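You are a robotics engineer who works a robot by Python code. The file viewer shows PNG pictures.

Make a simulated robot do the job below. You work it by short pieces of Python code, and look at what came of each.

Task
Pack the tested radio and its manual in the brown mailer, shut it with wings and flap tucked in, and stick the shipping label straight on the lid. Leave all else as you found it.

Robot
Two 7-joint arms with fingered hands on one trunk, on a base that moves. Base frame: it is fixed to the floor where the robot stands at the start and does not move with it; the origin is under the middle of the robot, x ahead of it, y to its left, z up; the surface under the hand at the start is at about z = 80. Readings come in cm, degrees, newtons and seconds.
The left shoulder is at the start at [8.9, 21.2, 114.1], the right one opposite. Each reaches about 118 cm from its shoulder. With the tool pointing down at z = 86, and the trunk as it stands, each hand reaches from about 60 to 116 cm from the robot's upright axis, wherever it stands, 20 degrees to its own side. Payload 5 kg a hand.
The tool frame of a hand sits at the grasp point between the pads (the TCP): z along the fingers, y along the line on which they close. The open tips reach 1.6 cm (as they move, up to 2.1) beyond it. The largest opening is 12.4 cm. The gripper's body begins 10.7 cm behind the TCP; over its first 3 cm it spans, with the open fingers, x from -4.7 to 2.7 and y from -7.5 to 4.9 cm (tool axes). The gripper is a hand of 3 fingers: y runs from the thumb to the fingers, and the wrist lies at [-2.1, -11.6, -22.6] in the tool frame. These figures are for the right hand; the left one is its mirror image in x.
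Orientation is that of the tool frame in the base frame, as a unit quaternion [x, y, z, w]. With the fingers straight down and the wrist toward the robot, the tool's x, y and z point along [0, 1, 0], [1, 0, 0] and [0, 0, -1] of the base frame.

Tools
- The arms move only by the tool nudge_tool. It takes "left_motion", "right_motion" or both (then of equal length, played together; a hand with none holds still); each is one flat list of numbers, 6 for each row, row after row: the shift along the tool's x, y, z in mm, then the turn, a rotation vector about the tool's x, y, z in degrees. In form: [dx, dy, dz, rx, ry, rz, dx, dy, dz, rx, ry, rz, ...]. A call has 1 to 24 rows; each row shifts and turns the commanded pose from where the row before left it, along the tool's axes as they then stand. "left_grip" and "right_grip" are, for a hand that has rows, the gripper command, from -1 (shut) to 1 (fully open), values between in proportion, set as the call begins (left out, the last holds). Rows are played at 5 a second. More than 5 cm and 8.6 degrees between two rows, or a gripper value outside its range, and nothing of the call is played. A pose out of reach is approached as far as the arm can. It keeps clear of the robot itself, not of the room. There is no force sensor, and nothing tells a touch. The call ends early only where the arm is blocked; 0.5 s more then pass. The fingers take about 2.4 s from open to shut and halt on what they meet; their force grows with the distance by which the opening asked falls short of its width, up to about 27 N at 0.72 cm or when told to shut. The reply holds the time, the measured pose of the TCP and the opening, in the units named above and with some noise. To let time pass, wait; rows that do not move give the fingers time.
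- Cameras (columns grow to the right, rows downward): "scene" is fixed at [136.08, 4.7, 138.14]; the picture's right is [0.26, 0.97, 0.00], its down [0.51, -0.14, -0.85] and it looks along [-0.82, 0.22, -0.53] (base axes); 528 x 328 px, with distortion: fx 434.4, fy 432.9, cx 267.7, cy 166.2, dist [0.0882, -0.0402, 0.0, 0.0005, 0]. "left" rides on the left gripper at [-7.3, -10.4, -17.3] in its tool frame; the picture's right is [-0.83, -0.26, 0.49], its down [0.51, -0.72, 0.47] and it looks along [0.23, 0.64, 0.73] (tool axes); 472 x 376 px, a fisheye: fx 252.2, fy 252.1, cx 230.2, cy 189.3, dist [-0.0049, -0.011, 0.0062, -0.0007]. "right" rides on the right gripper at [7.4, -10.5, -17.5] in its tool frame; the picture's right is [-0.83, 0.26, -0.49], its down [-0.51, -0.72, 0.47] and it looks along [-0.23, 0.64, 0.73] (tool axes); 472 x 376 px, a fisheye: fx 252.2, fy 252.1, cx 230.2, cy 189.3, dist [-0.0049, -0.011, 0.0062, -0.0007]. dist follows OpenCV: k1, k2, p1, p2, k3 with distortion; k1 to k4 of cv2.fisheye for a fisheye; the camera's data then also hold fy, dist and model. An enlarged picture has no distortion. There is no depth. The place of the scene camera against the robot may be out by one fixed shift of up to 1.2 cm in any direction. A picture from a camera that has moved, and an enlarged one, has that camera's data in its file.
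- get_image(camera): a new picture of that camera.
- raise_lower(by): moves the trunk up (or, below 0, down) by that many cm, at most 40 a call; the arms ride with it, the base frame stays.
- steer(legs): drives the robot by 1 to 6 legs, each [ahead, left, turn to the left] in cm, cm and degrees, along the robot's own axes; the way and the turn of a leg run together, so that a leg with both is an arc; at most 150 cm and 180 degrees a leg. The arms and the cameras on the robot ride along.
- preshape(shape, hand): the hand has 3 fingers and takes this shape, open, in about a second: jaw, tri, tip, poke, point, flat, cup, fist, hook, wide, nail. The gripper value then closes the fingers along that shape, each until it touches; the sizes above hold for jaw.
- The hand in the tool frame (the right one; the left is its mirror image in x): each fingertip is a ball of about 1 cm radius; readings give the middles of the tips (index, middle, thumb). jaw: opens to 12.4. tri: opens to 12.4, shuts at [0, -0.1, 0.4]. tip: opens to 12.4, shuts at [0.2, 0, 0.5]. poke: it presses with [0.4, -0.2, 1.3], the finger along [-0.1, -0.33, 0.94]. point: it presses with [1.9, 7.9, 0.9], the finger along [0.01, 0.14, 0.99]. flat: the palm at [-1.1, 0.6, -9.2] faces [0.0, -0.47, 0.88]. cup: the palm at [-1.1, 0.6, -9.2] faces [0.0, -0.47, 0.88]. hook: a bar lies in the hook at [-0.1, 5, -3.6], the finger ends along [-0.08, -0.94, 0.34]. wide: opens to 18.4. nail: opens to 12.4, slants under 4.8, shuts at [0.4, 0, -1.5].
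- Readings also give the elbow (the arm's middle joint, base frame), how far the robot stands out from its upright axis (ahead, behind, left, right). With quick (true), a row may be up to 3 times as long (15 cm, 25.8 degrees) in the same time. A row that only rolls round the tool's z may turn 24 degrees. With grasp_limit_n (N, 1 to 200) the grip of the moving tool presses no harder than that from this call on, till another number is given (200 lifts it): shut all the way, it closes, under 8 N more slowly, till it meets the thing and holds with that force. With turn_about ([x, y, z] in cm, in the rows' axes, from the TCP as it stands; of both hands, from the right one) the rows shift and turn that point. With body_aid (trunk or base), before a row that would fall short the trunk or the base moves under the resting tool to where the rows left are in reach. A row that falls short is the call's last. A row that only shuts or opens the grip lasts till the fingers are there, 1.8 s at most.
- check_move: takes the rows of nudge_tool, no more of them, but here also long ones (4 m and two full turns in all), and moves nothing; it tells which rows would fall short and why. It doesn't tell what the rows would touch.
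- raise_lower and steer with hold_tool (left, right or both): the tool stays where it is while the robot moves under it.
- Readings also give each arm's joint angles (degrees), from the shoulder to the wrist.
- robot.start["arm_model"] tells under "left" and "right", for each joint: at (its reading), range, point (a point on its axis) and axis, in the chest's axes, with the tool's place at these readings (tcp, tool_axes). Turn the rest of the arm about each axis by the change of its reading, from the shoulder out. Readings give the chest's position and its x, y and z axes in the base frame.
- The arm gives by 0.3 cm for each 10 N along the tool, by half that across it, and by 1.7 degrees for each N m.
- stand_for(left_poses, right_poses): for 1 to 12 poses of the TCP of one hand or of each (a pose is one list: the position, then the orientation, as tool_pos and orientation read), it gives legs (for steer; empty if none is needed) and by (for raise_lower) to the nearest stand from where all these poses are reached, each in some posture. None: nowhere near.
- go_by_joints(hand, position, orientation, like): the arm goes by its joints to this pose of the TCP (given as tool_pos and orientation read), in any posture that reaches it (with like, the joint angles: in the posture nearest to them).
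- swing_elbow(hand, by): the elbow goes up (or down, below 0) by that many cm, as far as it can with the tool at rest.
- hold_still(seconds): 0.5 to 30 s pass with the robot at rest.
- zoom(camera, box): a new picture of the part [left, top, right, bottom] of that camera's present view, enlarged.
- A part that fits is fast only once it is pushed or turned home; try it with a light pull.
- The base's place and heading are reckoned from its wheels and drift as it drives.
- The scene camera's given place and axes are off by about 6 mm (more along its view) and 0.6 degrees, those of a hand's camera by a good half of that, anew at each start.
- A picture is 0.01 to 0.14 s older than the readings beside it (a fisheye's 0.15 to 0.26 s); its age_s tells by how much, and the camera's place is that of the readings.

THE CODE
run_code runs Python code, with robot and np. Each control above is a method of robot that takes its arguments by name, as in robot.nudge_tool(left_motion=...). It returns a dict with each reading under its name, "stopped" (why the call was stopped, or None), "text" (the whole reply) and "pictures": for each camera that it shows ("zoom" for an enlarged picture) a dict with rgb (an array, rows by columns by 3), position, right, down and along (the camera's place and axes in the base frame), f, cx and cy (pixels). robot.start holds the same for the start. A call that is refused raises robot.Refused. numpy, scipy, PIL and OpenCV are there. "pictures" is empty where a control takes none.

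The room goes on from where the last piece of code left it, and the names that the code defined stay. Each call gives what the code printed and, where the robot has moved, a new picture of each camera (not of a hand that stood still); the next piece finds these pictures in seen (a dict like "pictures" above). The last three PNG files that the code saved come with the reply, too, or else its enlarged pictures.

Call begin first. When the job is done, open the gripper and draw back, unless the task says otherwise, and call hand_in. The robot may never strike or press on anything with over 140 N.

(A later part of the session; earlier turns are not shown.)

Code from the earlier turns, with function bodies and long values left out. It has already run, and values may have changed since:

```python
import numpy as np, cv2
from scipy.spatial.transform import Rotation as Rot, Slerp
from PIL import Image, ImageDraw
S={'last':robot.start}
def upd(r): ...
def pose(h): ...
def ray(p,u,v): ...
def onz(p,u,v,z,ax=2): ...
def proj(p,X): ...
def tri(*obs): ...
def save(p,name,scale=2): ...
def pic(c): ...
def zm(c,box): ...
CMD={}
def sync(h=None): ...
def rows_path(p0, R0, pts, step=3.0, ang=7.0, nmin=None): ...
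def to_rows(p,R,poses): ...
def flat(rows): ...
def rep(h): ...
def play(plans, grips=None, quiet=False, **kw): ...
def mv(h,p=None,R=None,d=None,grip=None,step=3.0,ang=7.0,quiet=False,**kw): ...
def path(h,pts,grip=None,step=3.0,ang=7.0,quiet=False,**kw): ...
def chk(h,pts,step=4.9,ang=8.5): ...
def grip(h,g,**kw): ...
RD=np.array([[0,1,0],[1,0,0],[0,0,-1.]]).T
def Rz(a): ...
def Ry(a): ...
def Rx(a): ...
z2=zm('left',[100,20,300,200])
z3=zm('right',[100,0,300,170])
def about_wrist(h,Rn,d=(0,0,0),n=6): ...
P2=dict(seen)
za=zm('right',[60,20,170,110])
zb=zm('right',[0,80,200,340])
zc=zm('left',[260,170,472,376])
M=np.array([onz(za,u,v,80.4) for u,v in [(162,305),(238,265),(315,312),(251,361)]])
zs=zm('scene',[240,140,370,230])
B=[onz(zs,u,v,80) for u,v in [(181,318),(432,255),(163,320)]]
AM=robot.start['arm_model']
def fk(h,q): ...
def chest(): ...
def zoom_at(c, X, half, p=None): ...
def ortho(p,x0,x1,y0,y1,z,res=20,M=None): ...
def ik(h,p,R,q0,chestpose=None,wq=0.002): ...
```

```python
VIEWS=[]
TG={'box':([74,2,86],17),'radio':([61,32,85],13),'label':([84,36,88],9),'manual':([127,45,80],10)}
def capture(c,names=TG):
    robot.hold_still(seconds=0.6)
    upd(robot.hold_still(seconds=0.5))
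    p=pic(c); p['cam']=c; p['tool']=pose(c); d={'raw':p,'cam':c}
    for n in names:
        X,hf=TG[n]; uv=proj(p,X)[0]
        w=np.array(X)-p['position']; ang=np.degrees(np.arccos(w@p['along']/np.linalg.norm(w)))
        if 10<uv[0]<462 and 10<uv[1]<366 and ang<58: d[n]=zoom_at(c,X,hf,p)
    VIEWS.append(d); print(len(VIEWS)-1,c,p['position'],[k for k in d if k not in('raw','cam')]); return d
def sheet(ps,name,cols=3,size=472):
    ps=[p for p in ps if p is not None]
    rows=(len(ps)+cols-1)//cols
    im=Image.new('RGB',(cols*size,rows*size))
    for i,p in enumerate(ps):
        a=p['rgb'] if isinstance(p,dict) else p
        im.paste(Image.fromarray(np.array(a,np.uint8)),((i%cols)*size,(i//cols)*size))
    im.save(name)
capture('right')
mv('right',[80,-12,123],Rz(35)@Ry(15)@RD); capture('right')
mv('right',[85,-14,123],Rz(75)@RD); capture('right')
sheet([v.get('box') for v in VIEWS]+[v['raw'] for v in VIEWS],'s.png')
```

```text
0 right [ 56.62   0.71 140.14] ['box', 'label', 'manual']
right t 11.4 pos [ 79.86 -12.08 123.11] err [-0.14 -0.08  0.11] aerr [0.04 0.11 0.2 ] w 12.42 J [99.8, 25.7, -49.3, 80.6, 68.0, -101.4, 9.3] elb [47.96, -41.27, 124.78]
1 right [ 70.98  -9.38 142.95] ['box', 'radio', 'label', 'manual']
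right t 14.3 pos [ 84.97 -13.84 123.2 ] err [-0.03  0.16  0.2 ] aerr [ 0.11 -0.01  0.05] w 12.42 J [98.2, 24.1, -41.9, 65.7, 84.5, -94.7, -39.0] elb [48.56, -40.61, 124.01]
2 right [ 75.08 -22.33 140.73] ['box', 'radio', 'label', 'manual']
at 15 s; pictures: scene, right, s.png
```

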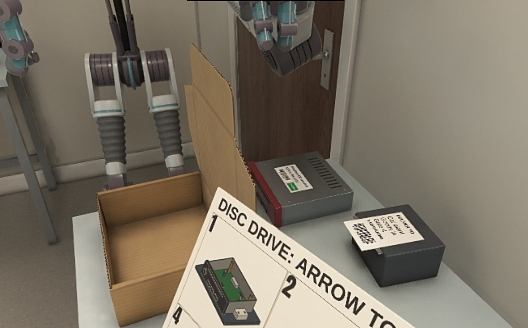

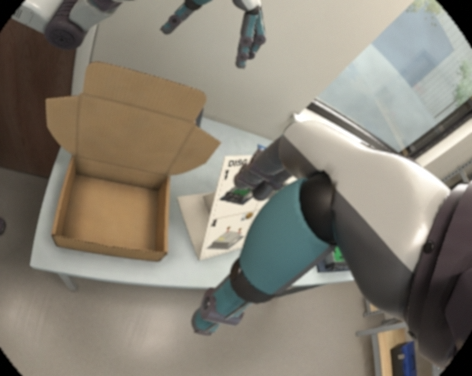

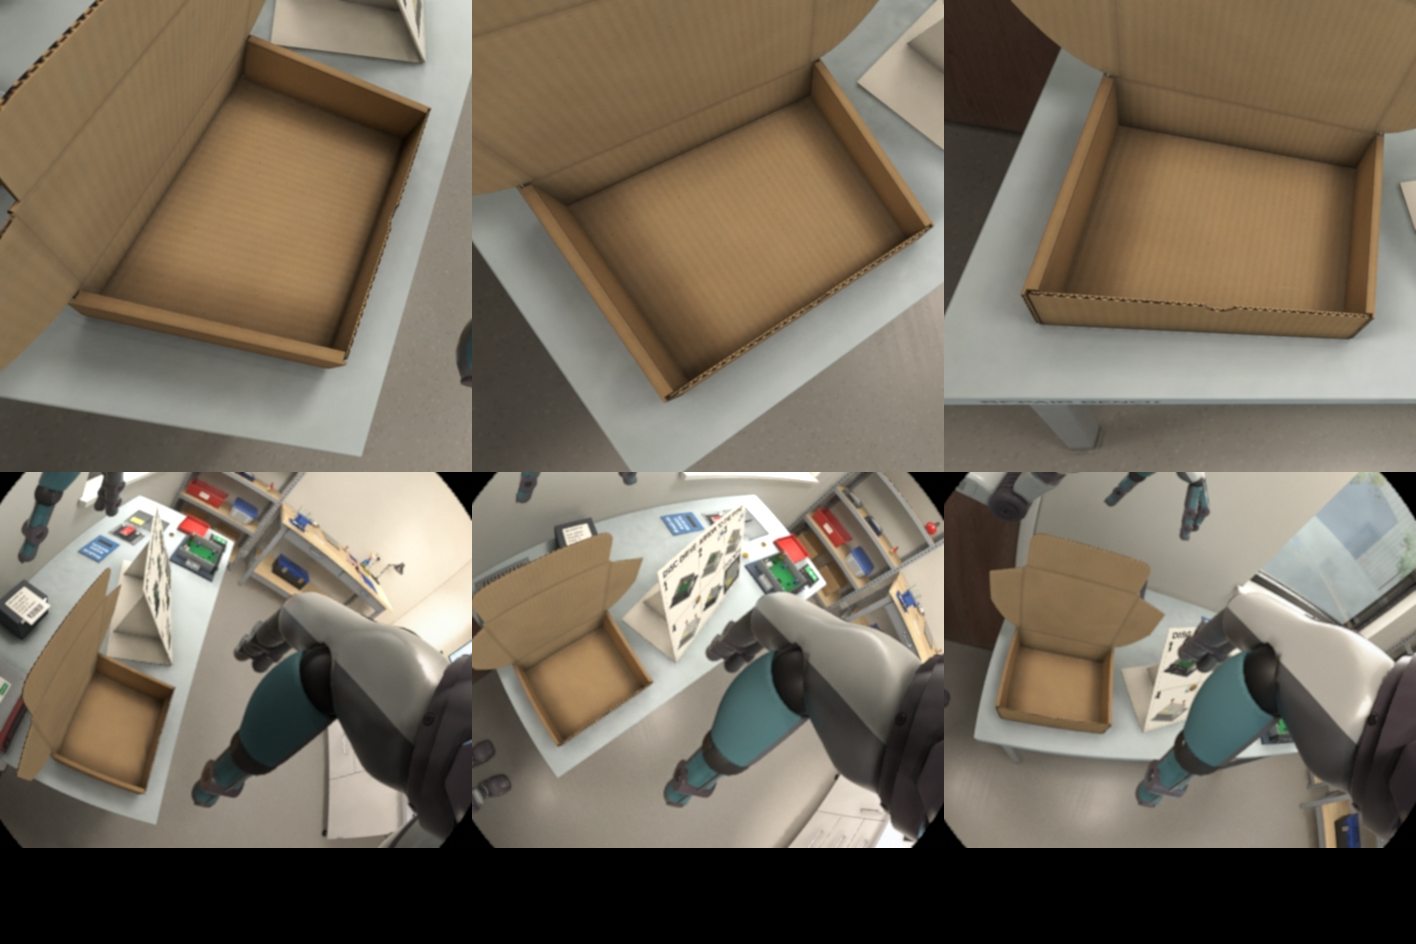

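```python
TG['lid']=([72,12,102],24)
VIEWS[2]['lid']=zoom_at('right',*TG['lid'])
mv('right',[85,-16,103],Rz(80)@RD); capture('right',['box','lid'])
mv('right',[92,-12,120],Rz(80)@RD)
mv('right',[95,-4,122],Rz(115)@RD); capture('right',['box','lid'])
sheet([VIEWS[2]['lid'],VIEWS[3]['lid'],VIEWS[4]['lid'],VIEWS[3]['box'],VIEWS[4]['box'],VIEWS[4]['raw']],'s.png')
```

```text
right t 17.2 pos [ 84.94 -16.06 103.2 ] err [-0.06 -0.06  0.2 ] aerr [ 0.01  0.11 -0.21] w 12.42 J [84.4, 26.3, -43.0, 66.0, 82.9, -86.7, -52.0] elb [44.62, -42.4, 113.64]
3 right [ 75.84 -25.22 120.85] ['box', 'lid']
right t 20.2 pos [ 91.78 -12.14 120.01] err [-0.22 -0.14  0.01] aerr [-0.1   0.12 -0.21] w 12.42 J [104.1, 14.3, -43.5, 41.4, 82.3, -93.7, -55.9] elb [51.31, -32.77, 127.91]
right t 21.9 pos [ 92.82  -8.91 120.91] err [-2.18 -4.91 -1.09] aerr [ -0.02   0.11 -22.48] w 12.42 J [115.2, 1.9, -49.1, 10.2, 87.3, -97.2, -80.4] elb [51.66, -21.89, 136.66]
4 right [ 86.02 -19.82 138.46] ['box', 'lid']
at 23 s; pictures: scene, right, s.png
```

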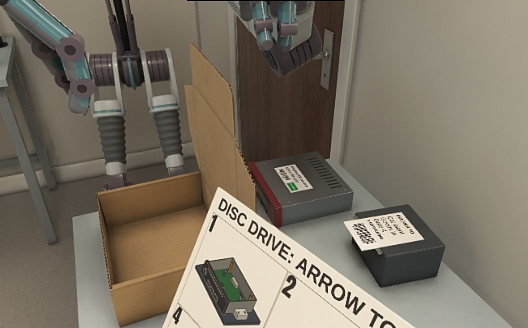

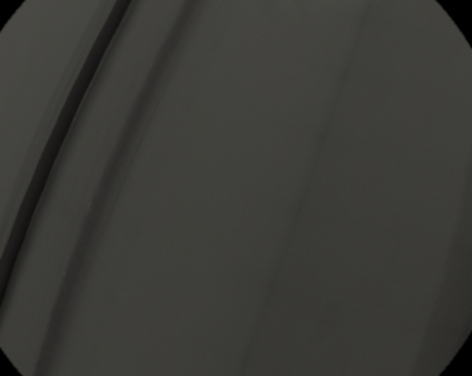

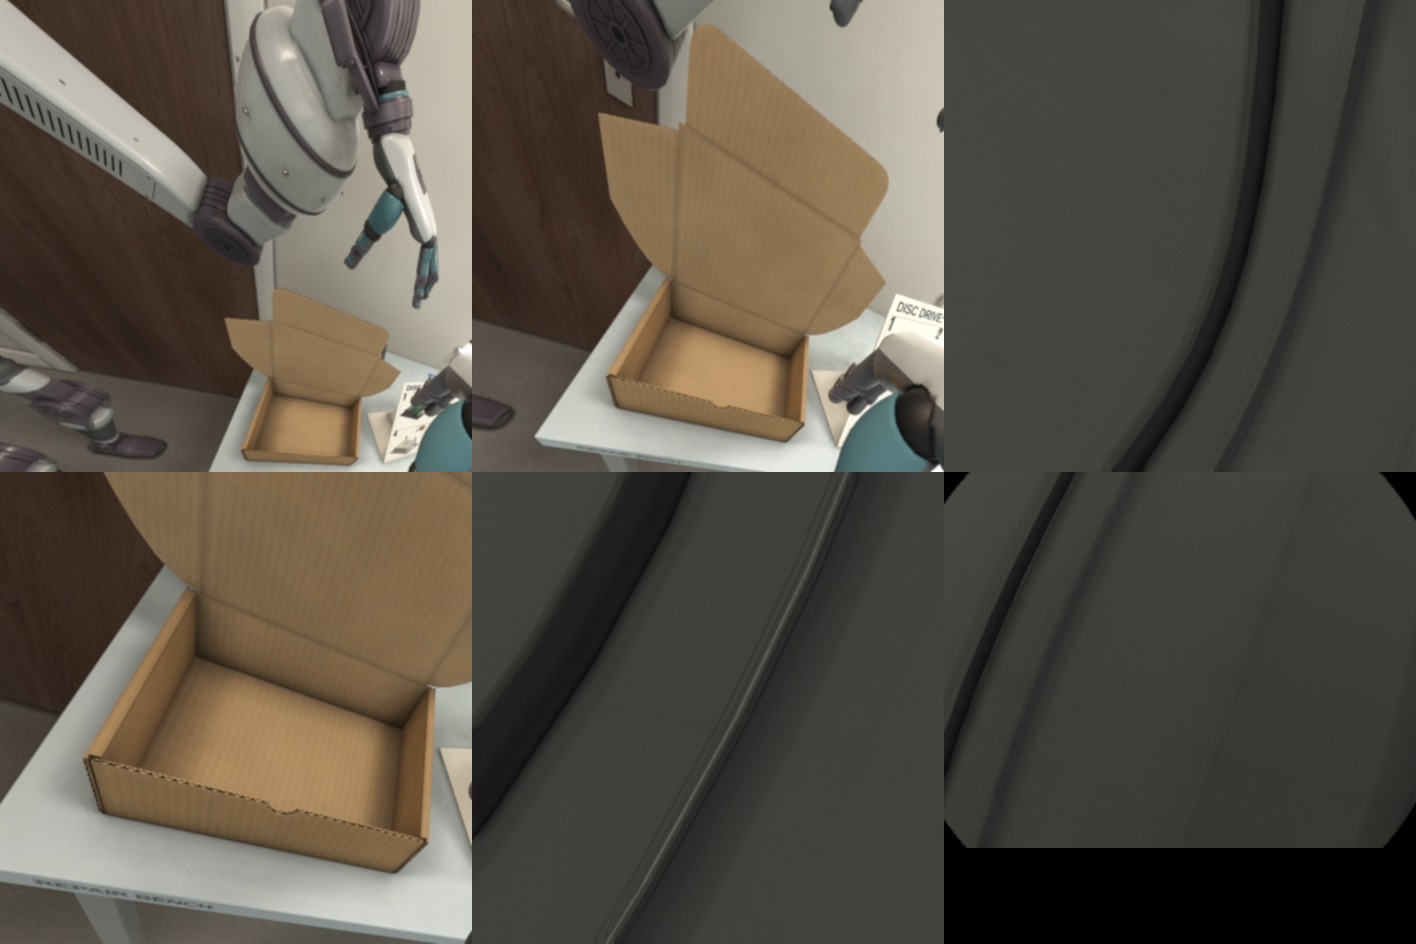

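```python
def play(plans,grips=None,quiet=False,**kw):
    n=max(len(v) for v in plans.values())
    for h in plans:
        plans[h]=list(plans[h])+[plans[h][-1]]*(n-len(plans[h]))
    r=None
    for i in range(0,n,24):
        a=dict(kw)
        for h,ps in plans.items():
            a[h+'_motion']=flat(to_rows(*CMD[h],ps[i:i+24]))
            if grips and grips.get(h) is not None and i==0: a[h+'_grip']=grips[h]
        r=upd(robot.nudge_tool(**a))
        short=[l for l in r['text'].split('\n') if 'reach' in l or 'short' in l]
        if r.get('stopped') or short:
            print('!!',short)
            for h in plans: sync(h)
            S['fail']=True
            for h in plans: rep(h)
            raise RuntimeError('move fell short or was stopped')
        for h,ps in plans.items(): CMD[h]=ps[min(i+23,n-1)]
    if not quiet:
        for h in plans: rep(h)
    return r
sync('right'); VIEWS.pop()
mv('right',[84,-14,121],Rz(70)@RD)
mv('right',[72,-14,112],Rz(30)@RD); capture('right',['box','lid'])
def big(ps,name,scale=2):
    ims=[Image.fromarray(np.array(p['rgb'] if isinstance(p,dict) else p,np.uint8)) for p in ps]
    ims=[i.resize((int(i.width*scale),int(i.height*scale)),Image.BICUBIC) for i in ims]
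    o=Image.new('RGB',(sum(i.width for i in ims),max(i.height for i in ims))); x=0
    for i in ims: o.paste(i,(x,0)); x+=i.width
    o.save(name)
big([VIEWS[0]['box'],VIEWS[1]['box']],'a.png');big([VIEWS[2]['box'],VIEWS[3]['box']],'b.png');big([VIEWS[4]['box'],VIEWS[3]['lid']],'c.png')
```

```text
right t 25.3 pos [ 84.11 -14.44 121.04] err [ 0.11 -0.44  0.04] aerr [-0.32  0.17  0.19] w 12.42 J [95.1, 26.2, -41.6, 71.1, 82.1, -92.5, -33.3] elb [47.25, -42.11, 121.57]
right t 27.6 pos [ 72.15 -14.32 111.96] err [ 0.15 -0.32 -0.04] aerr [-0.11 -0.2  -0.  ] w 12.42 J [79.2, 39.6, -43.3, 109.6, 58.3, -86.3, 21.9] elb [38.27, -51.83, 112.99]
4 right [ 59.39 -13.29 129.44] ['box', 'lid']
at 29 s; pictures: scene, right, a.png, b.png, c.png
```

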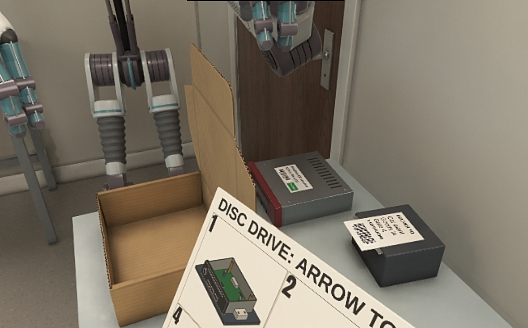

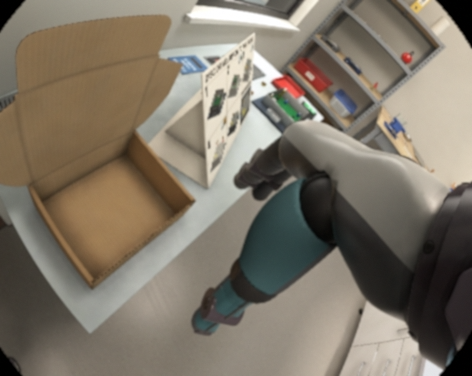

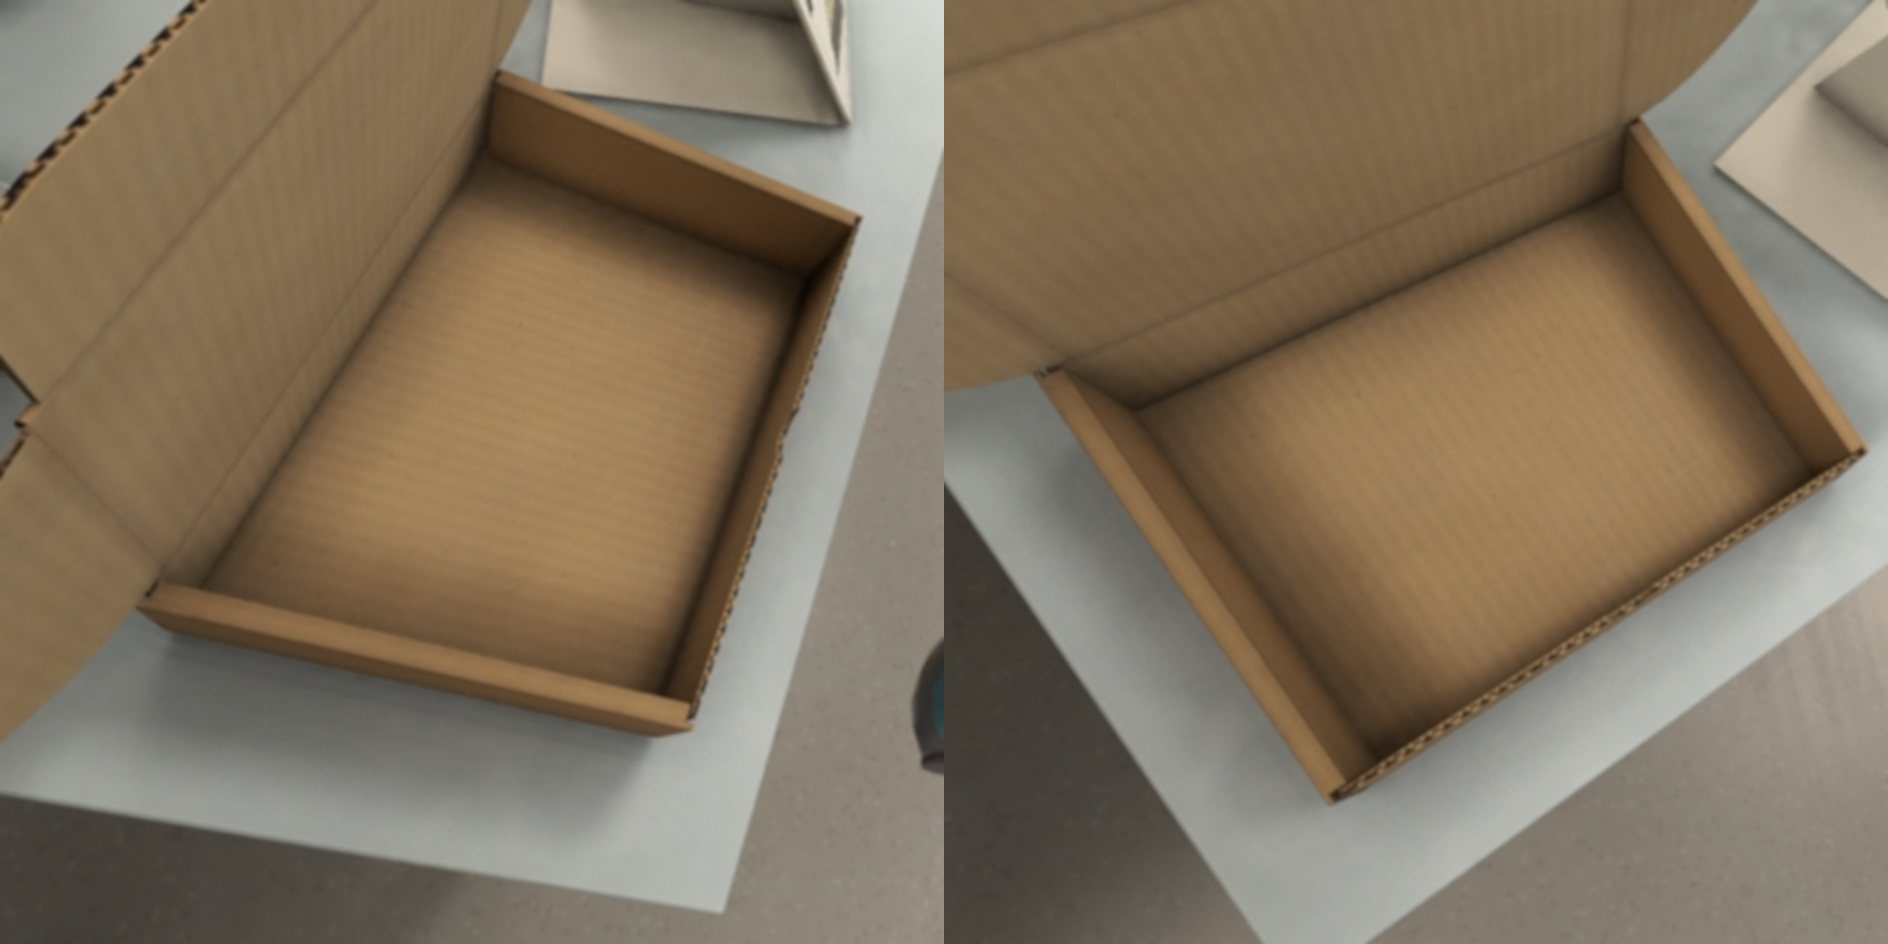

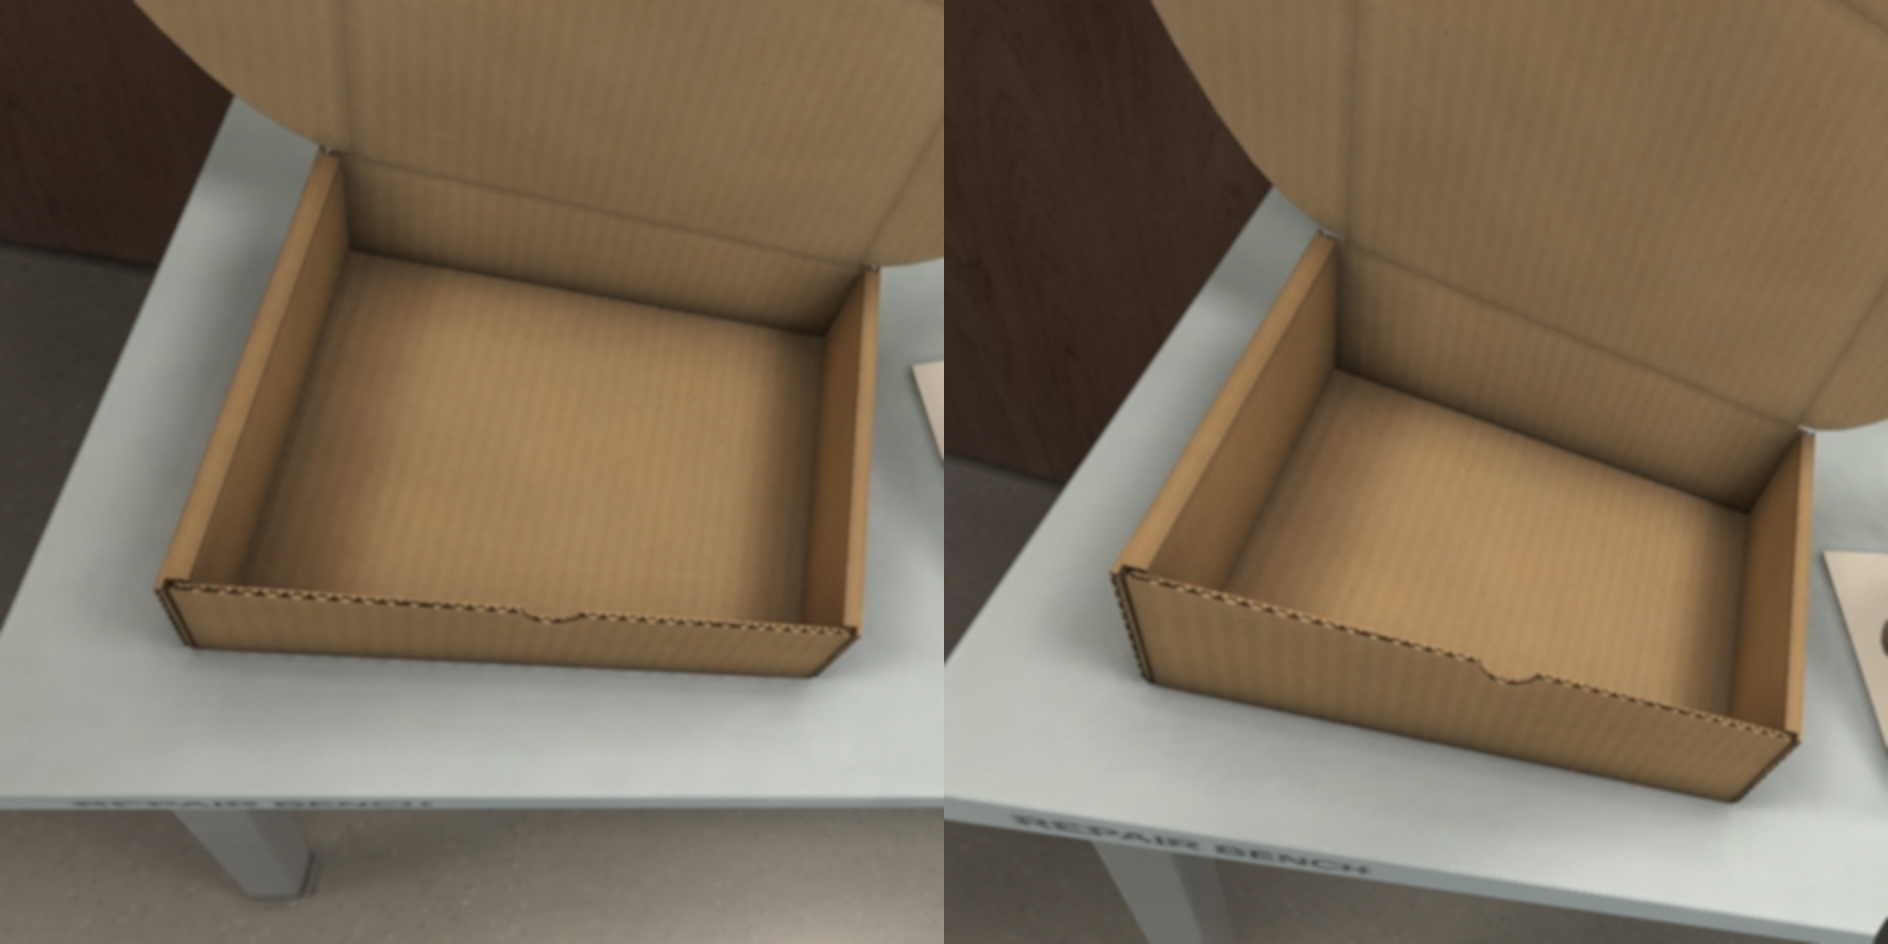

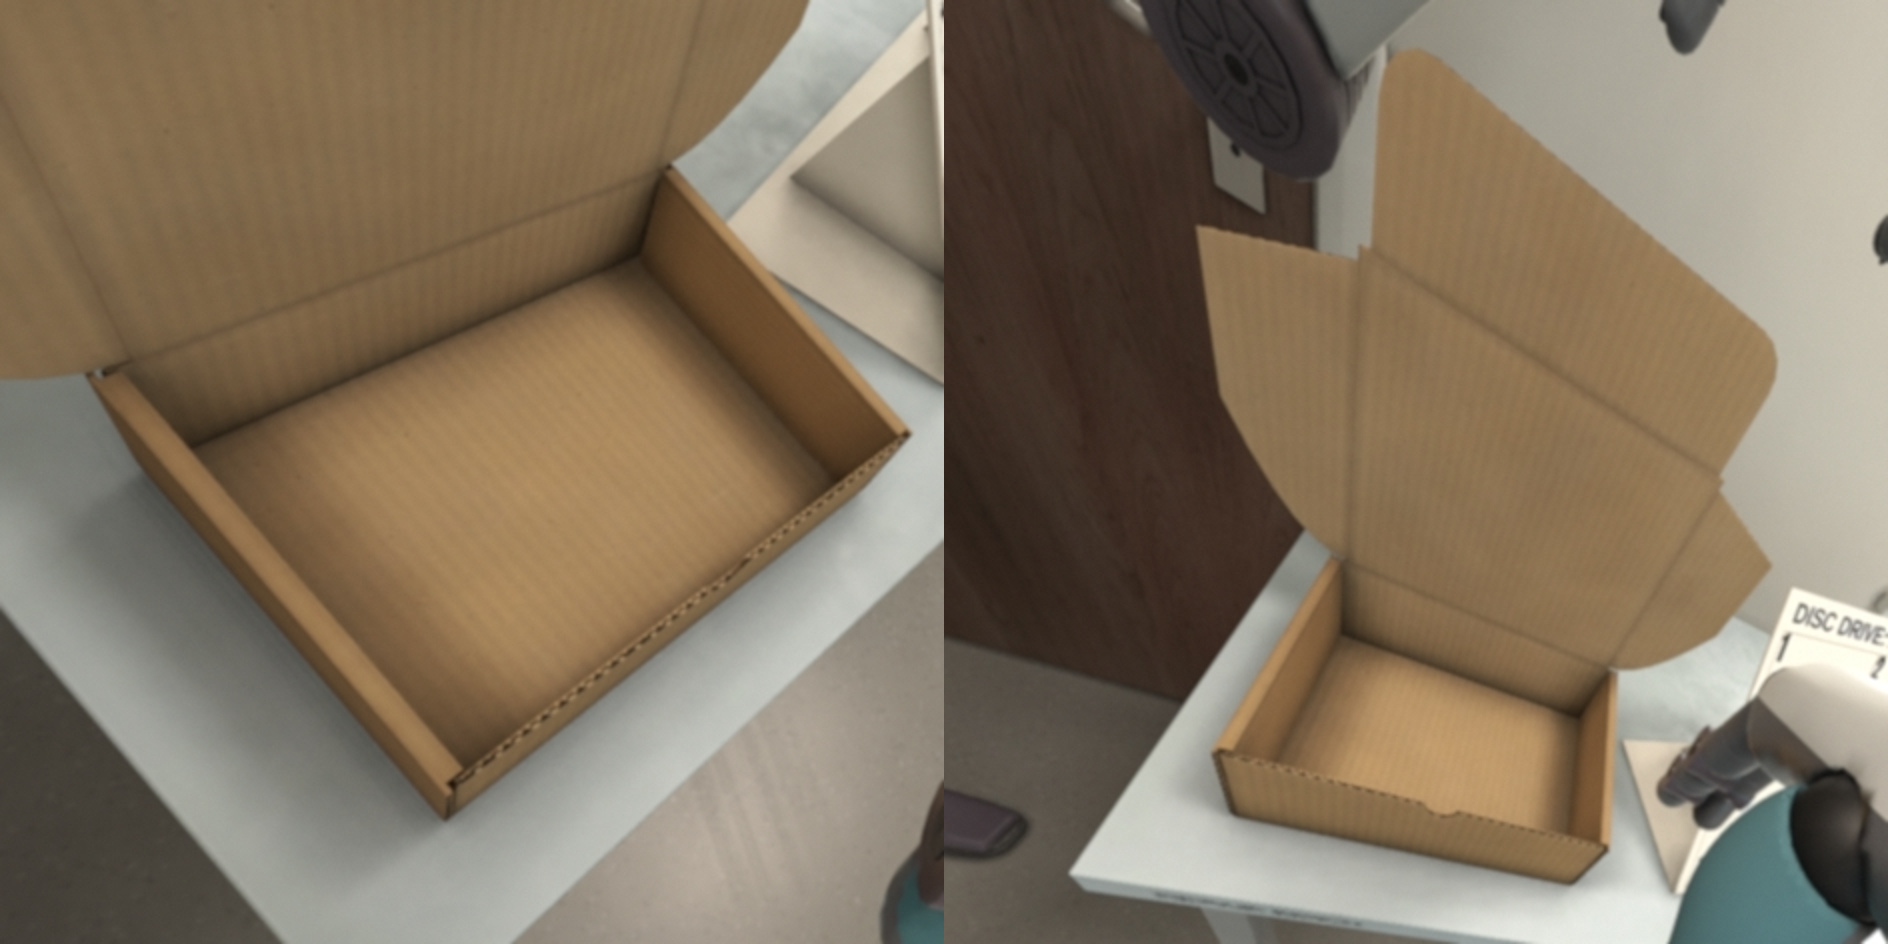

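```python
from scipy.optimize import least_squares
CAL={'right':np.zeros(6),'left':np.zeros(6),'scene':np.zeros(6)}
def corr(p,c=None,cal=None):
    c=c or p['cam']; d=CAL[c] if cal is None else cal
    A=np.stack([p['right'],p['down'],p['along']],1)
    U,_,Vt=np.linalg.svd(A);A=U@Vt
    q=dict(p); q['position']=np.array(p['position'])+A@d[3:]
    A=A@Rot.from_rotvec(np.radians(d[:3])).as_matrix()
    q['right'],q['down'],q['along']=A.T; return q
def h2(U,V,s=2): return ((U+.5)/s-.5,(V+.5)/s-.5)
OBS=[]
def add(n,p,U,V,s=2): OBS.append((n,p,*h2(U,V,s)))
Vb=[v['box'] for v in VIEWS]
for n,l in dict(FRo=[(861,218),(922,451),(859,633),(856,740),(910,433)],
 FLo=[(692,727),(385,803),(157,587),(168,573),(441,811)],
 BRo=[(503,70),(696,120),(879,270),(870,434),(674,167)],
 BLo=[(149,600),(99,377),(320,154),(374,236),(99,381)],
 iBL=[None,None,(350,249),(393,367),None],iBR=[(487,152),(676,191),(824,336),(804,514),(641,252)],
 bFL=[None,None,(191,647),(202,682),None],bFR=[None,None,(812,678),(791,803),None],
 sg=[None,(771,166),(913,366),(880,552),None],tc=[(723,912),None,None,None,None]).items():
    for p,uv in zip(Vb,l):
        if uv: add(n,p,*uv)
add('tc',VIEWS[3]['lid'],126,874)
def ba(OBS,cams,zfix={},prior=(0.4,0.35),show=True):
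    names=sorted({o[0] for o in OBS})
    X0=[tri(*[(corr(p),u,v) for n,p,u,v in OBS if n==m])[0] for m in names]
    def f(x):
        cal=dict(CAL); res=[]
        for i,c in enumerate(cams):
            cal[c]=x[6*i:6*i+6]; k=3 if c=='scene' else 1
            res+=list(cal[c][:3]/prior[0]/k)+list(cal[c][3:]/prior[1]/k)
        X=x[6*len(cams):].reshape(-1,3)
        for n,p,u,v in OBS:
            q=corr(p,cal=cal[p['cam']]); w=ray(q,u,v); d=X[names.index(n)]-q['position']
            res+=list((d/np.linalg.norm(d)-w)/0.0025)
        for n,z in zfix.items(): res.append((X[names.index(n)][2]-z)/0.1)
        return np.array(res)
    s=least_squares(f,np.r_[np.concatenate([CAL[c] for c in cams]) if cams else [],np.ravel(X0)],loss='soft_l1')
    cal={c:s.x[6*i:6*i+6] for i,c in enumerate(cams)}
    X=dict(zip(names,s.x[6*len(cams):].reshape(-1,3)))
    if show:
        print(cal)
        for m in names:
            e=[]
            for n,p,u,v in OBS:
                if n==m:
                    q=corr(p,cal=cal.get(p['cam'],CAL[p['cam']])); w=ray(q,u,v); d=X[m]-q['position']; e.append(np.linalg.norm(d-w*(d@w)))
            print(m,X[m],np.array(e))
    return cal,X
cal,X=ba(OBS,['right'])
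for a,b in [('FLo','FRo'),('BLo','BRo'),('FLo','BLo'),('FRo','BRo'),('iBL','iBR')]:
    d=X[b]-X[a]; print(a,b,np.linalg.norm(d),np.degrees(np.arctan2(d[1],d[0])))
```

```text
{'right': array([-0.19, -0.26,  0.41,  0.06, -0.28, -0.27])}
BLo [59.59 11.59 88.75] [0.09 0.03 0.02 0.03 0.04]
BRo [84.85 14.78 89.02] [0.06 0.05 0.13 0.04 0.11]
FLo [61.95 -8.32 88.67] [0.14 0.04 0.09 0.05 0.53]
FRo [87.47 -5.01 88.73] [0.01 0.06 0.08 0.06 0.09]
bFL [62.08 -8.32 80.75] [0.06 0.03]
bFR [87.35 -5.28 81.18] [0.03 0.02]
iBL [60.44 11.86 80.74] [0.02 0.01]
iBR [84.09 14.59 81.14] [0.12 0.09 0.02 0.17 0.12]
sg [89.67 14.5  80.8 ] [0.09 0.13 0.01]
tc [ 56.85 -14.69  80.27] [0.03 0.02]
FLo FRo 25.73264775823331 7.394957893946382
BLo BRo 25.45874328485332 7.183533655229504
FLo BLo 20.05218839598202 96.74180626011892
FRo BRo 19.958892621208403 97.52927151577252
iBL iBR 23.80939152971685 6.593300013142462
at 29 s; pictures: none, as the robot has not moved
```

```python
CAL.update(cal)
c3=corr(VIEWS[3]['lid']); c2=corr(VIEWS[2]['box'])
print('door base',onz(c3,*h2(2,640),0),onz(c3,*h2(241,703),0),onz(c2,*h2(0,243),0),onz(c2,*h2(155,268),0))
YAW=7.2
O=np.array([*( (X['FLo']+X['FRo']+X['BLo']+X['BRo'])[:2]/4),0]); RB=Rz(YAW)
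def toB(p): return (np.array(p)-O)@RB
def toW(p): return np.array(p,float)@RB.T+O
def onplane(p,u,v,P,n):
    w=ray(p,u,v);o=np.array(p['position']); return o+w*((np.array(P)-o)@n)/(w@n)
print(O)
for n,uv in dict(wLtip=(253,227),wLmid=(277,397),crL=(417,246),crR=(778,480),wRtip=(827,566),wRmid=(773,637),flapTL=(472,48),flapTR=(815,328),hL=(403,560),hR=(668,668)).items():
    print(n,toB(onplane(c3,*h2(*uv),toW([0,10,0]),RB[:,1])))
for n in X: print(n,toB(X[n]))
zh=zm('scene',[290,10,370,110])
```

```text
door base [-21.9   41.99   0.  ] [14.25 47.14  0.  ] [13.2  47.03  0.  ] [25.75 48.7   0.  ]
[73.46  3.26  0.  ]
wLtip [-18.9   10.   105.38]
wLmid [-18.92  10.    97.37]
crL [-11.56  10.   108.69]
crR [ 11.45  10.   108.68]
wRtip [ 18.76  10.   105.37]
wRmid [18.99 10.   97.47]
flapTL [ -9.82  10.   116.08]
flapTR [  8.6   10.   116.21]
hL [-11.64  10.    89.18]
hR [11.97 10.   89.31]
BLo [-12.72  10.01  88.75]
BRo [12.74 10.   89.02]
FLo [-12.88 -10.05  88.67]
FRo [12.85 -9.96 88.73]
bFL [-12.74 -10.06  80.75]
bFR [ 12.71 -10.21  81.18]
iBL [-11.84  10.16  80.74]
iBR [11.96  9.91 81.14]
sg [17.49  9.11 80.8 ]
tc [-18.74 -15.73  80.27]
at 29 s; pictures: 080_zoom.png
```

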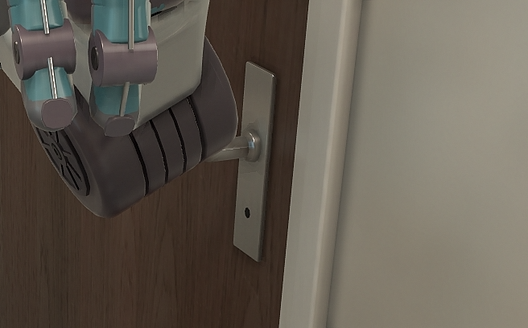

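```python
WN=Rz(7.8)[:,1]; WP=np.array([14.2,47.1,0])
print('handle root',onplane(zh,250,145,WP,WN))
mv('right',[66,-16,123],RD)
r=upd(robot.steer(legs=[[0,-6,0],[-14,-6,0]])); sync(); print(r['robot x, y, heading'],r['stands out']); rep('left');rep('right')
```

```text
handle root [ 29.62  49.21 101.46]
right t 30.3 pos [ 66.1  -16.1  123.11] err [ 0.1  -0.1   0.11] aerr [-0.16  0.   -0.16] w 12.42 J [93.4, 41.6, -48.3, 119.5, 56.1, -106.9, 58.0] elb [40.64, -52.87, 121.89]
[-15.24, -14.17, 0.0] [88.7, 26.0, 45.5, 60.2]
left t 33.0 pos [ 64.03   7.84 122.79] err [0. 0. 0.] aerr [0. 0. 0.] w 12.39 J [77.7, 20.6, -15.6, 101.4, 27.0, -113.6, 20.1] elb [29.74, 22.92, 109.5]
right t 33.0 pos [ 51.74 -28.36 123.09] err [0. 0. 0.] aerr [0. 0. 0.] w 12.42 J [93.3, 41.6, -48.2, 119.5, 56.1, -106.8, 57.9] elb [26.39, -64.92, 121.77]
at 33 s; pictures: scene, right, left
```

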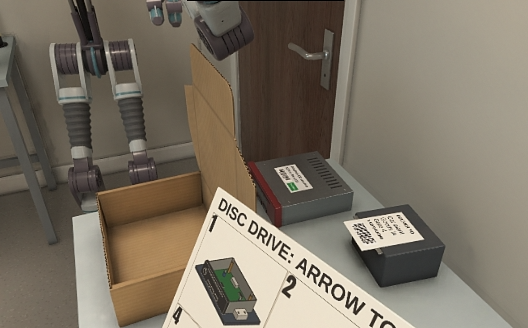

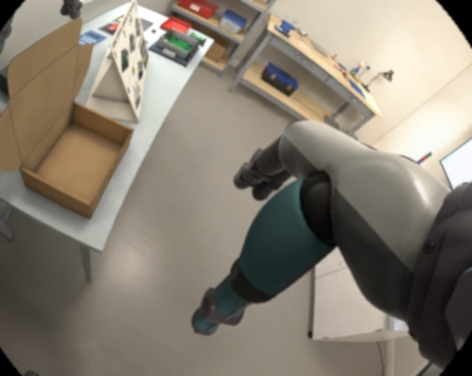

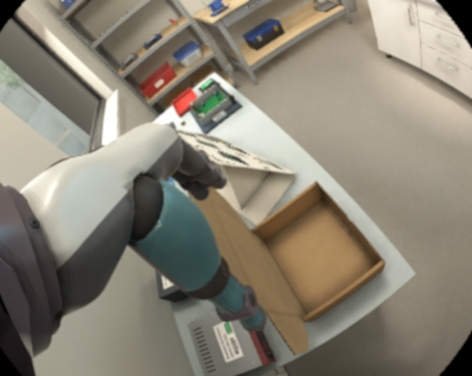

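```python
CH=np.array([[115.22,7.06,33.4],[118.85,6.7,31.4],[122.66,6.2,28.9],[126.81,5.2,25.4],[131.14,3.8,20.7]])
def chest_at(bx,by,hd,z):
    x=np.interp(z,CH[:,0],CH[:,1]);a=np.interp(z,CH[:,0],CH[:,2])
    return np.array([bx,by,0])+Rz(hd)@np.array([x,0,z]), Rz(hd)@Ry(a)
def seg(a,b,n=8): return np.linspace(np.array(a,float),np.array(b,float),n)
def quad(a,b,c,d,n=12): return np.concatenate([seg(p,q,n) for p,q in zip(seg(a,b,n),seg(d,c,n))])
def obstacles():
    o={}
    o['lid']=np.concatenate([quad(*[toW(p) for p in [(-11.6,10,89),(11.6,10,89),(11.6,10,116.2),(-11.6,10,116.2)]]),quad(*[toW(p) for p in [(-19,10,93),(19,10,93),(19,10,107),(-19,10,107)]])])
    o['sign']=quad((99.8,-2.7,80.7),(143,18,80.7),(134,31.5,106),(90.9,10.8,106),16)
    o['handle']=seg((30,44,101.5),(18,42.5,101.5))
    return o
OB=obstacles()
def spheres(h,q,cp=None):
    c,C=cp or chest(); p,R,pts,_=fk(h,q); P=pts@C.T+c; p=C@p+c; R=C@R
    s=1 if h=='right' else -1
    sp=[(x,6.0,'up') for x in seg(P[1],P[3],6)]+[(P[3],8.5,'elb')]+[(x,r,'fore') for x,r in zip(seg(P[3],P[5],6),[8,9,10,10,8,6])]
    sp+=[(p+R@np.array([-1*s,-5,-15]),5.0,'hand'),(p+R@np.array([7.4*s,-10.5,-17.5]),2.5,'cam'),(p+R@np.array([0,0,-10.]),4,'hand')]
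    return sp,P
def clear(h,q,cp=None):
    sp,P=spheres(h,q,cp); out={}
    for k,pts in OB.items():
        out[k]=min((round(float(np.min(np.linalg.norm(pts-x,axis=1))-r),1),n) for x,r,n in sp)
    out['wall']=min((round(float((WP-x)@WN-r),1),n) for x,r,n in sp)
    out['table']=min((round(float(x[2]-80.7-r),1),n) for x,r,n in sp)
    return out,P
def sols(h,p,R,cp=None,q0=None,show=True):
    q0=np.array(q0 if q0 is not None else S['last'][h+'_joint angles']); out=[]
    c,C=cp or chest(); pl=C.T@(np.array(p)-c); Rl=C.T@R; rg=np.array(AM[h]['range'])
    for j3 in range(-90,61,15):
        def f(x):
            q=np.r_[x[:2],j3,x[2:]]; a,A,_,_=fk(h,q); return np.r_[a-pl,np.degrees(Rot.from_matrix(A@Rl.T).as_rotvec())*0.5]
        idx=[0,1,3,4,5,6]
        s=least_squares(f,np.clip(q0[idx],rg[idx,0]+1,rg[idx,1]-1),bounds=(rg[idx,0],rg[idx,1]),max_nfev=40)
        if np.linalg.norm(s.fun)<0.2:
            q=np.r_[s.x[:2],j3,s.x[2:]]; cl,P=clear(h,q,cp); out.append((q,cl,P))
            if show: print(q.round(0),'elb',P[3].round(0),cl)
    return out
for cp,nm in [(chest_at(-15,-14,0,131),'now'),(chest_at(-15,-14,0,115),'low'),(chest_at(-28,-8,0,115),'back')]:
  for a in (95,-85):
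    print(nm,a); sols('left',[61,32,81.5],Rz(a)@RD,cp)
```

```text
0.7, 'elb'), 'table': (6.8, 'hand')}
[  81.   47.  -75.   80.   42. -102.  127.] elb [ 21.  40. 114.] {'lid': (2.6, 'fore'), 'sign': (22.9, 'cam'), 'handle': (3.8, 'fore'), 'wall': (-0.5, 'elb'), 'table': (6.8, 'hand')}
[  72.   45.  -60.   80.   32. -106.  121.] elb [ 20.  39. 109.] {'lid': (2.6, 'fore'), 'sign': (22.9, 'cam'), 'handle': (-0.1, 'elb'), 'wall': (0.6, 'elb'), 'table': (6.8, 'hand')}
[  64.   40.  -45.   80.   21. -110.  113.] elb [ 19.  36. 104.] {'lid': (2.6, 'fore'), 'sign': (22.9, 'cam'), 'handle': (-1.7, 'elb'), 'wall': (2.9, 'elb'), 'table': (6.8, 'hand')}
[  57.   33.  -30.   80.    7. -112.  103.] elb [17. 32. 99.] {'lid': (2.6, 'fore'), 'sign': (22.9, 'cam'), 'handle': (2.3, 'elb'), 'wall': (6.9, 'elb'), 'table': (6.8, 'hand')}
[  53.   24.  -15.   80.   -9. -112.   92.] elb [17. 26. 95.] {'lid': (2.6, 'fore'), 'sign': (22.9, 'cam'), 'handle': (9.5, 'elb'), 'wall': (12.9, 'elb'), 'table': (5.5, 'elb')}
[  51.   13.    0.   80.  -27. -108.   79.] elb [17. 18. 92.] {'lid': (1.2, 'fore'), 'sign': (22.9, 'cam'), 'handle': (16.0, 'fore'), 'wall': (17.3, 'hand'), 'table': (2.6, 'elb')}
[  53.    1.   15.   80.  -44. -100.   69.] elb [19.  9. 92.] {'lid': (-0.6, 'fore'), 'sign': (22.9, 'cam'), 'handle': (21.4, 'fore'), 'wall': (17.3, 'hand'), 'table': (2.3, 'elb')}
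[ 57. -10.  30.  80. -59. -91.  61.] elb [21.  1. 94.] {'lid': (-2.3, 'fore'), 'sign': (22.9, 'cam'), 'handle': (24.6, 'fore'), 'wall': (17.3, 'hand'), 'table': (4.7, 'elb')}
[ 64. -18.  45.  80. -71. -80.  56.] elb [24. -5. 98.] {'lid': (-3.6, 'fore'), 'sign': (22.9, 'cam'), 'handle': (27.3, 'fore'), 'wall': (17.3, 'hand'), 'table': (6.8, 'hand')}
now -85
[ 91.  53. -90.  57. 128. -69. -95.] elb [ 21.  43. 119.] {'lid': (16.1, 'hand'), 'sign': (35.4, 'hand'), 'handle': (3.8, 'fore'), 'wall': (-3.7, 'elb'), 'table': (6.8, 'hand')}
[ 83.  52. -75.  57. 118. -73. -93.] elb [ 20.  43. 116.] {'lid': (16.1, 'hand'), 'sign': (35.4, 'hand'), 'handle': (1.9, 'fore'), 'wall': (-3.6, 'elb'), 'table': (6.8, 'hand')}
[ 76.  50. -60.  57. 109. -78. -90.] elb [ 19.  42. 113.] {'lid': (16.1, 'hand'), 'sign': (35.4, 'hand'), 'handle': (0.1, 'fore'), 'wall': (-2.9, 'elb'), 'table': (6.8, 'hand')}
[ 70.  47. -45.  57.  98. -83. -89.] elb [ 18.  41. 110.] {'lid': (16.1, 'hand'), 'sign': (35.4, 'hand'), 'handle': (-1.6, 'fore'), 'wall': (-1.8, 'fore'), 'table': (6.8, 'hand')}
[ 65.  43. -30.  57.  87. -89. -89.] elb [ 18.  38. 106.] {'lid': (16.1, 'hand'), 'sign': (35.4, 'hand'), 'handle': (-3.0, 'fore'), 'wall': (-0.4, 'fore'), 'table': (6.8, 'hand')}
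[ 61.  36. -15.  57.  75. -96. -90.] elb [ 19.  35. 103.] {'lid': (16.1, 'hand'), 'sign': (35.4, 'hand'), 'handle': (-1.8, 'fore'), 'wall': (1.0, 'fore'), 'table': (6.8, 'hand')}
[  60.   29.    0.   57.   60. -104.  -93.] elb [ 20.  30. 100.] {'lid': (16.1, 'hand'), 'sign': (35.4, 'hand'), 'handle': (0.7, 'fore'), 'wall': (2.8, 'fore'), 'table': (6.8, 'hand')}
[  61.   21.   15.   57.   43. -110.  -99.] elb [22. 25. 99.] {'lid': (16.1, 'hand'), 'sign': (35.4, 'hand'), 'handle': (3.9, 'fore'), 'wall': (3.9, 'fore'), 'table': (6.8, 'hand')}
low 95
[ 115.   56.  -90.   94.   57. -109.  130.] elb [ 23.  45. 110.] {'lid': (2.6, 'fore'), 'sign': (22.9, 'cam'), 'handle': (-0.9, 'fore'), 'wall': (-4.9, 'elb'), 'table': (6.8, 'hand')}
[ 104.   55.  -75.   94.   50. -114.  126.] elb [ 23.  44. 105.] {'lid': (2.6, 'fore'), 'sign': (22.9, 'cam'), 'handle': (-4.9, 'elb'), 'wall': (-4.6, 'elb'), 'table': (6.8, 'hand')}
[  71.    1.   15.   94.  -51. -114.   54.] elb [26.  9. 78.] {'lid': (-1.3, 'fore'), 'sign': (22.9, 'cam'), 'handle': (23.6, 'fore'), 'wall': (17.3, 'hand'), 'table': (-11.0, 'elb')}
[  77.  -12.   30.   94.  -66. -101.   45.] elb [28. -1. 82.] {'lid': (-3.8, 'fore'), 'sign': (22.9, 'cam'), 'handle': (27.2, 'fore'), 'wall': (17.3, 'hand'), 'table': (-7.5, 'elb')}
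[ 85. -22.  45.  94. -78. -88.  41.] elb [31. -9. 87.] {'lid': (-4.4, 'fore'), 'sign': (22.9, 'cam'), 'handle': (29.9, 'fore'), 'wall': (17.3, 'hand'), 'table': (-1.8, 'elb')}
low -85
[115.  63. -90.  73. 126. -74. -82.] elb [ 18.  48. 110.] {'lid': (16.1, 'hand'), 'sign': (35.4, 'hand'), 'handle': (-1.0, 'fore'), 'wall': (-8.9, 'elb'), 'table': (6.8, 'hand')}
[106.  62. -75.  73. 119. -78. -80.] elb [ 18.  48. 107.] {'lid': (16.1, 'hand'), 'sign': (35.4, 'hand'), 'handle': (-2.9, 'fore'), 'wall': (-8.8, 'elb'), 'table': (6.8, 'hand')}
[ 96.  60. -60.  73. 112. -83. -78.] elb [ 18.  47. 104.] {'lid': (16.1, 'hand'), 'sign': (35.4, 'hand'), 'handle': (-5.3, 'fore'), 'wall': (-8.2, 'elb'), 'table': (6.8, 'hand')}
[ 88.  57. -45.  73. 104. -89. -76.] elb [ 18.  46. 100.] {'lid': (16.1, 'hand'), 'sign': (35.4, 'hand'), 'handle': (-6.8, 'fore'), 'wall': (-6.9, 'elb'), 'table': (6.8, 'hand')}
[ 81.  52. -30.  73.  95. -96. -75.] elb [19. 44. 95.] {'lid': (16.1, 'hand'), 'sign': (35.4, 'hand'), 'handle': (-4.5, 'fore'), 'wall': (-4.5, 'elb'), 'table': (6.1, 'elb')}
[  76.   44.  -15.   73.   84. -104.  -75.] elb [20. 40. 91.] {'lid': (16.1, 'hand'), 'sign': (35.4, 'hand'), 'handle': (-0.9, 'fore'), 'wall': (-1.4, 'fore'), 'table': (1.6, 'elb')}
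[  75.   35.    0.   73.   70. -115.  -77.] elb [22. 34. 87.] {'lid': (16.1, 'hand'), 'sign': (35.4, 'hand'), 'handle': (2.8, 'fore'), 'wall': (1.3, 'fore'), 'table': (-2.4, 'elb')}
back 95
[ 116.   38.  -90.   69.   56. -105.  123.] elb [ 20.  40. 109.] {'lid': (2.6, 'fore'), 'sign': (22.9, 'cam'), 'handle': (-0.4, 'elb'), 'wall': (-0.4, 'elb'), 'table': (6.8, 'hand')}
[ 108.   37.  -75.   69.   45. -111.  119.] elb [ 20.  39. 104.] {'lid': (2.6, 'fore'), 'sign': (22.9, 'cam'), 'handle': (-4.1, 'elb'), 'wall': (0.1, 'elb'), 'table': (6.8, 'hand')}
[ 100.   35.  -60.   69.   32. -115.  112.] elb [ 19.  38. 100.] {'lid': (2.7, 'fore'), 'sign': (22.9, 'cam'), 'handle': (-3.2, 'elb'), 'wall': (1.5, 'elb'), 'table': (6.7, 'hand')}
[  83.    6.    0.   69.  -37. -114.   74.] elb [19. 18. 86.] {'lid': (1.2, 'fore'), 'sign': (22.9, 'cam'), 'handle': (16.9, 'fore'), 'wall': (17.3, 'hand'), 'table': (-3.2, 'elb')}
[  85.   -3.   15.   69.  -54. -107.   66.] elb [20. 11. 87.] {'lid': (-0.2, 'fore'), 'sign': (22.9, 'cam'), 'handle': (20.8, 'fore'), 'wall': (17.3, 'hand'), 'table': (-2.6, 'elb')}
[ 88. -12.  30.  69. -69. -98.  61.] elb [21.  5. 89.] {'lid': (-1.5, 'fore'), 'sign': (22.9, 'cam'), 'handle': (23.3, 'fore'), 'wall': (17.3, 'hand'), 'table': (0.1, 'elb')}
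[ 94. -19.  45.  69. -82. -89.  59.] elb [22. -0. 93.] {'lid': (-2.5, 'fore'), 'sign': (22.9, 'cam'), 'handle': (25.1, 'fore'), 'wall': (17.3, 'hand'), 'table': (4.1, 'elb')}
back -85
[117.  43. -90.  46. 127. -79. -87.] elb [ 18.  43. 109.] {'lid': (16.1, 'hand'), 'sign': (35.4, 'hand'), 'handle': (-2.2, 'fore'), 'wall': (-3.8, 'elb'), 'table': (6.8, 'hand')}
[111.  42. -75.  46. 116. -83. -85.] elb [ 18.  43. 106.] {'lid': (16.1, 'hand'), 'sign': (35.4, 'hand'), 'handle': (-4.5, 'fore'), 'wall': (-3.5, 'elb'), 'table': (6.8, 'hand')}
[105.  40. -60.  46. 104. -88. -83.] elb [ 18.  42. 103.] {'lid': (16.1, 'hand'), 'sign': (35.4, 'hand'), 'handle': (-6.5, 'fore'), 'wall': (-2.6, 'elb'), 'table': (6.8, 'hand')}
[100.  37. -45.  46.  93. -93. -82.] elb [ 18.  40. 100.] {'lid': (16.1, 'hand'), 'sign': (35.4, 'hand'), 'handle': (-6.2, 'fore'), 'wall': (-1.6, 'fore'), 'table': (6.8, 'hand')}
[ 96.  33. -30.  46.  80. -99. -83.] elb [19. 38. 98.] {'lid': (16.1, 'hand'), 'sign': (35.4, 'hand'), 'handle': (-3.8, 'fore'), 'wall': (-0.2, 'fore'), 'table': (6.8, 'hand')}
[  94.   28.  -15.   46.   66. -105.  -84.] elb [20. 35. 96.] {'lid': (16.1, 'hand'), 'sign': (35.4, 'hand'), 'handle': (-1.0, 'fore'), 'wall': (1.1, 'fore'), 'table': (6.5, 'elb')}
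[  93.   22.    0.   46.   51. -110.  -88.] elb [21. 31. 94.] {'lid': (16.1, 'hand'), 'sign': (35.4, 'hand'), 'handle': (1.1, 'fore'), 'wall': (2.6, 'fore'), 'table': (5.2, 'elb')}
[  94.   16.   15.   46.   33. -115.  -93.] elb [22. 27. 94.] {'lid': (16.1, 'hand'), 'sign': (35.4, 'hand'), 'handle': (3.4, 'fore'), 'wall': (3.8, 'fore'), 'table': (5.0, 'elb')}
at 33 s; pictures: none, as the robot has not moved
```

```python
r=upd(robot.preshape(shape='wide',hand='left')); print(r['left_gripper_width'],r['left_fingertips'])
VL=[]
VL.append(capture('left',['box','radio','label']))
mv('left',[64,16,123],Rz(30)@RD); VL.append(capture('left',['box','radio','label']))
mv('left',[62,24,123],Rz(70)@RD); VL.append(capture('left',['box','radio','label']))
print(clear('left',S['last']['left_joint angles'])[0])
sheet([v.get('radio') for v in VL]+[v.get('box') for v in VL],'s.png')
```

```text
18.24 [[-0.92, 10.04, -1.7], [1.67, 9.99, -1.74], [0.02, -10.17, -1.78]]
5 left [ 53.41   0.52 139.93] ['box', 'radio', 'label']
left t 36.5 pos [ 64.01  15.95 122.86] err [ 0.01 -0.05 -0.14] aerr [-0.16 -0.04  0.16] w 18.33 J [85.6, 36.5, -33.1, 99.8, 31.7, -115.3, 52.9] elb [27.15, 33.93, 116.48]
6 left [ 58.63   4.49 140.36] ['box', 'radio', 'label']
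STOPPED: stopped in row 6 (left hand): the arm was blocked; the commanded pose is now the measured one
!! []
left t 39.1 pos [ 62.6   20.93 122.62] err [0. 0. 0.] aerr [0. 0. 0.] w 18.32 J [104.5, 48.2, -63.7, 97.4, 47.9, -115.4, 86.0] elb [24.2, 40.53, 128.45]
Traceback (most recent call last):
  File "code21", line 6, in <module>
    mv('left',[62,24,123],Rz(70)@RD); VL.append(capture('left',['box','radio','label']))
    ~~^^^^^^^^^^^^^^^^^^^^^^^^^^^^^^
  File "code3", line 53, in mv
    return play({h:rows_path(p0,R0,[(q,R0 if R is None else R)],step,ang)},{h:grip},quiet,**kw)
  File "code16", line 19, in play
    raise RuntimeError('move fell short or was stopped')
RuntimeError: move fell short or was stopped
at 39 s; pictures: scene, left, 095_zoom.png, 096_zoom.png, 097_zoom.png
```

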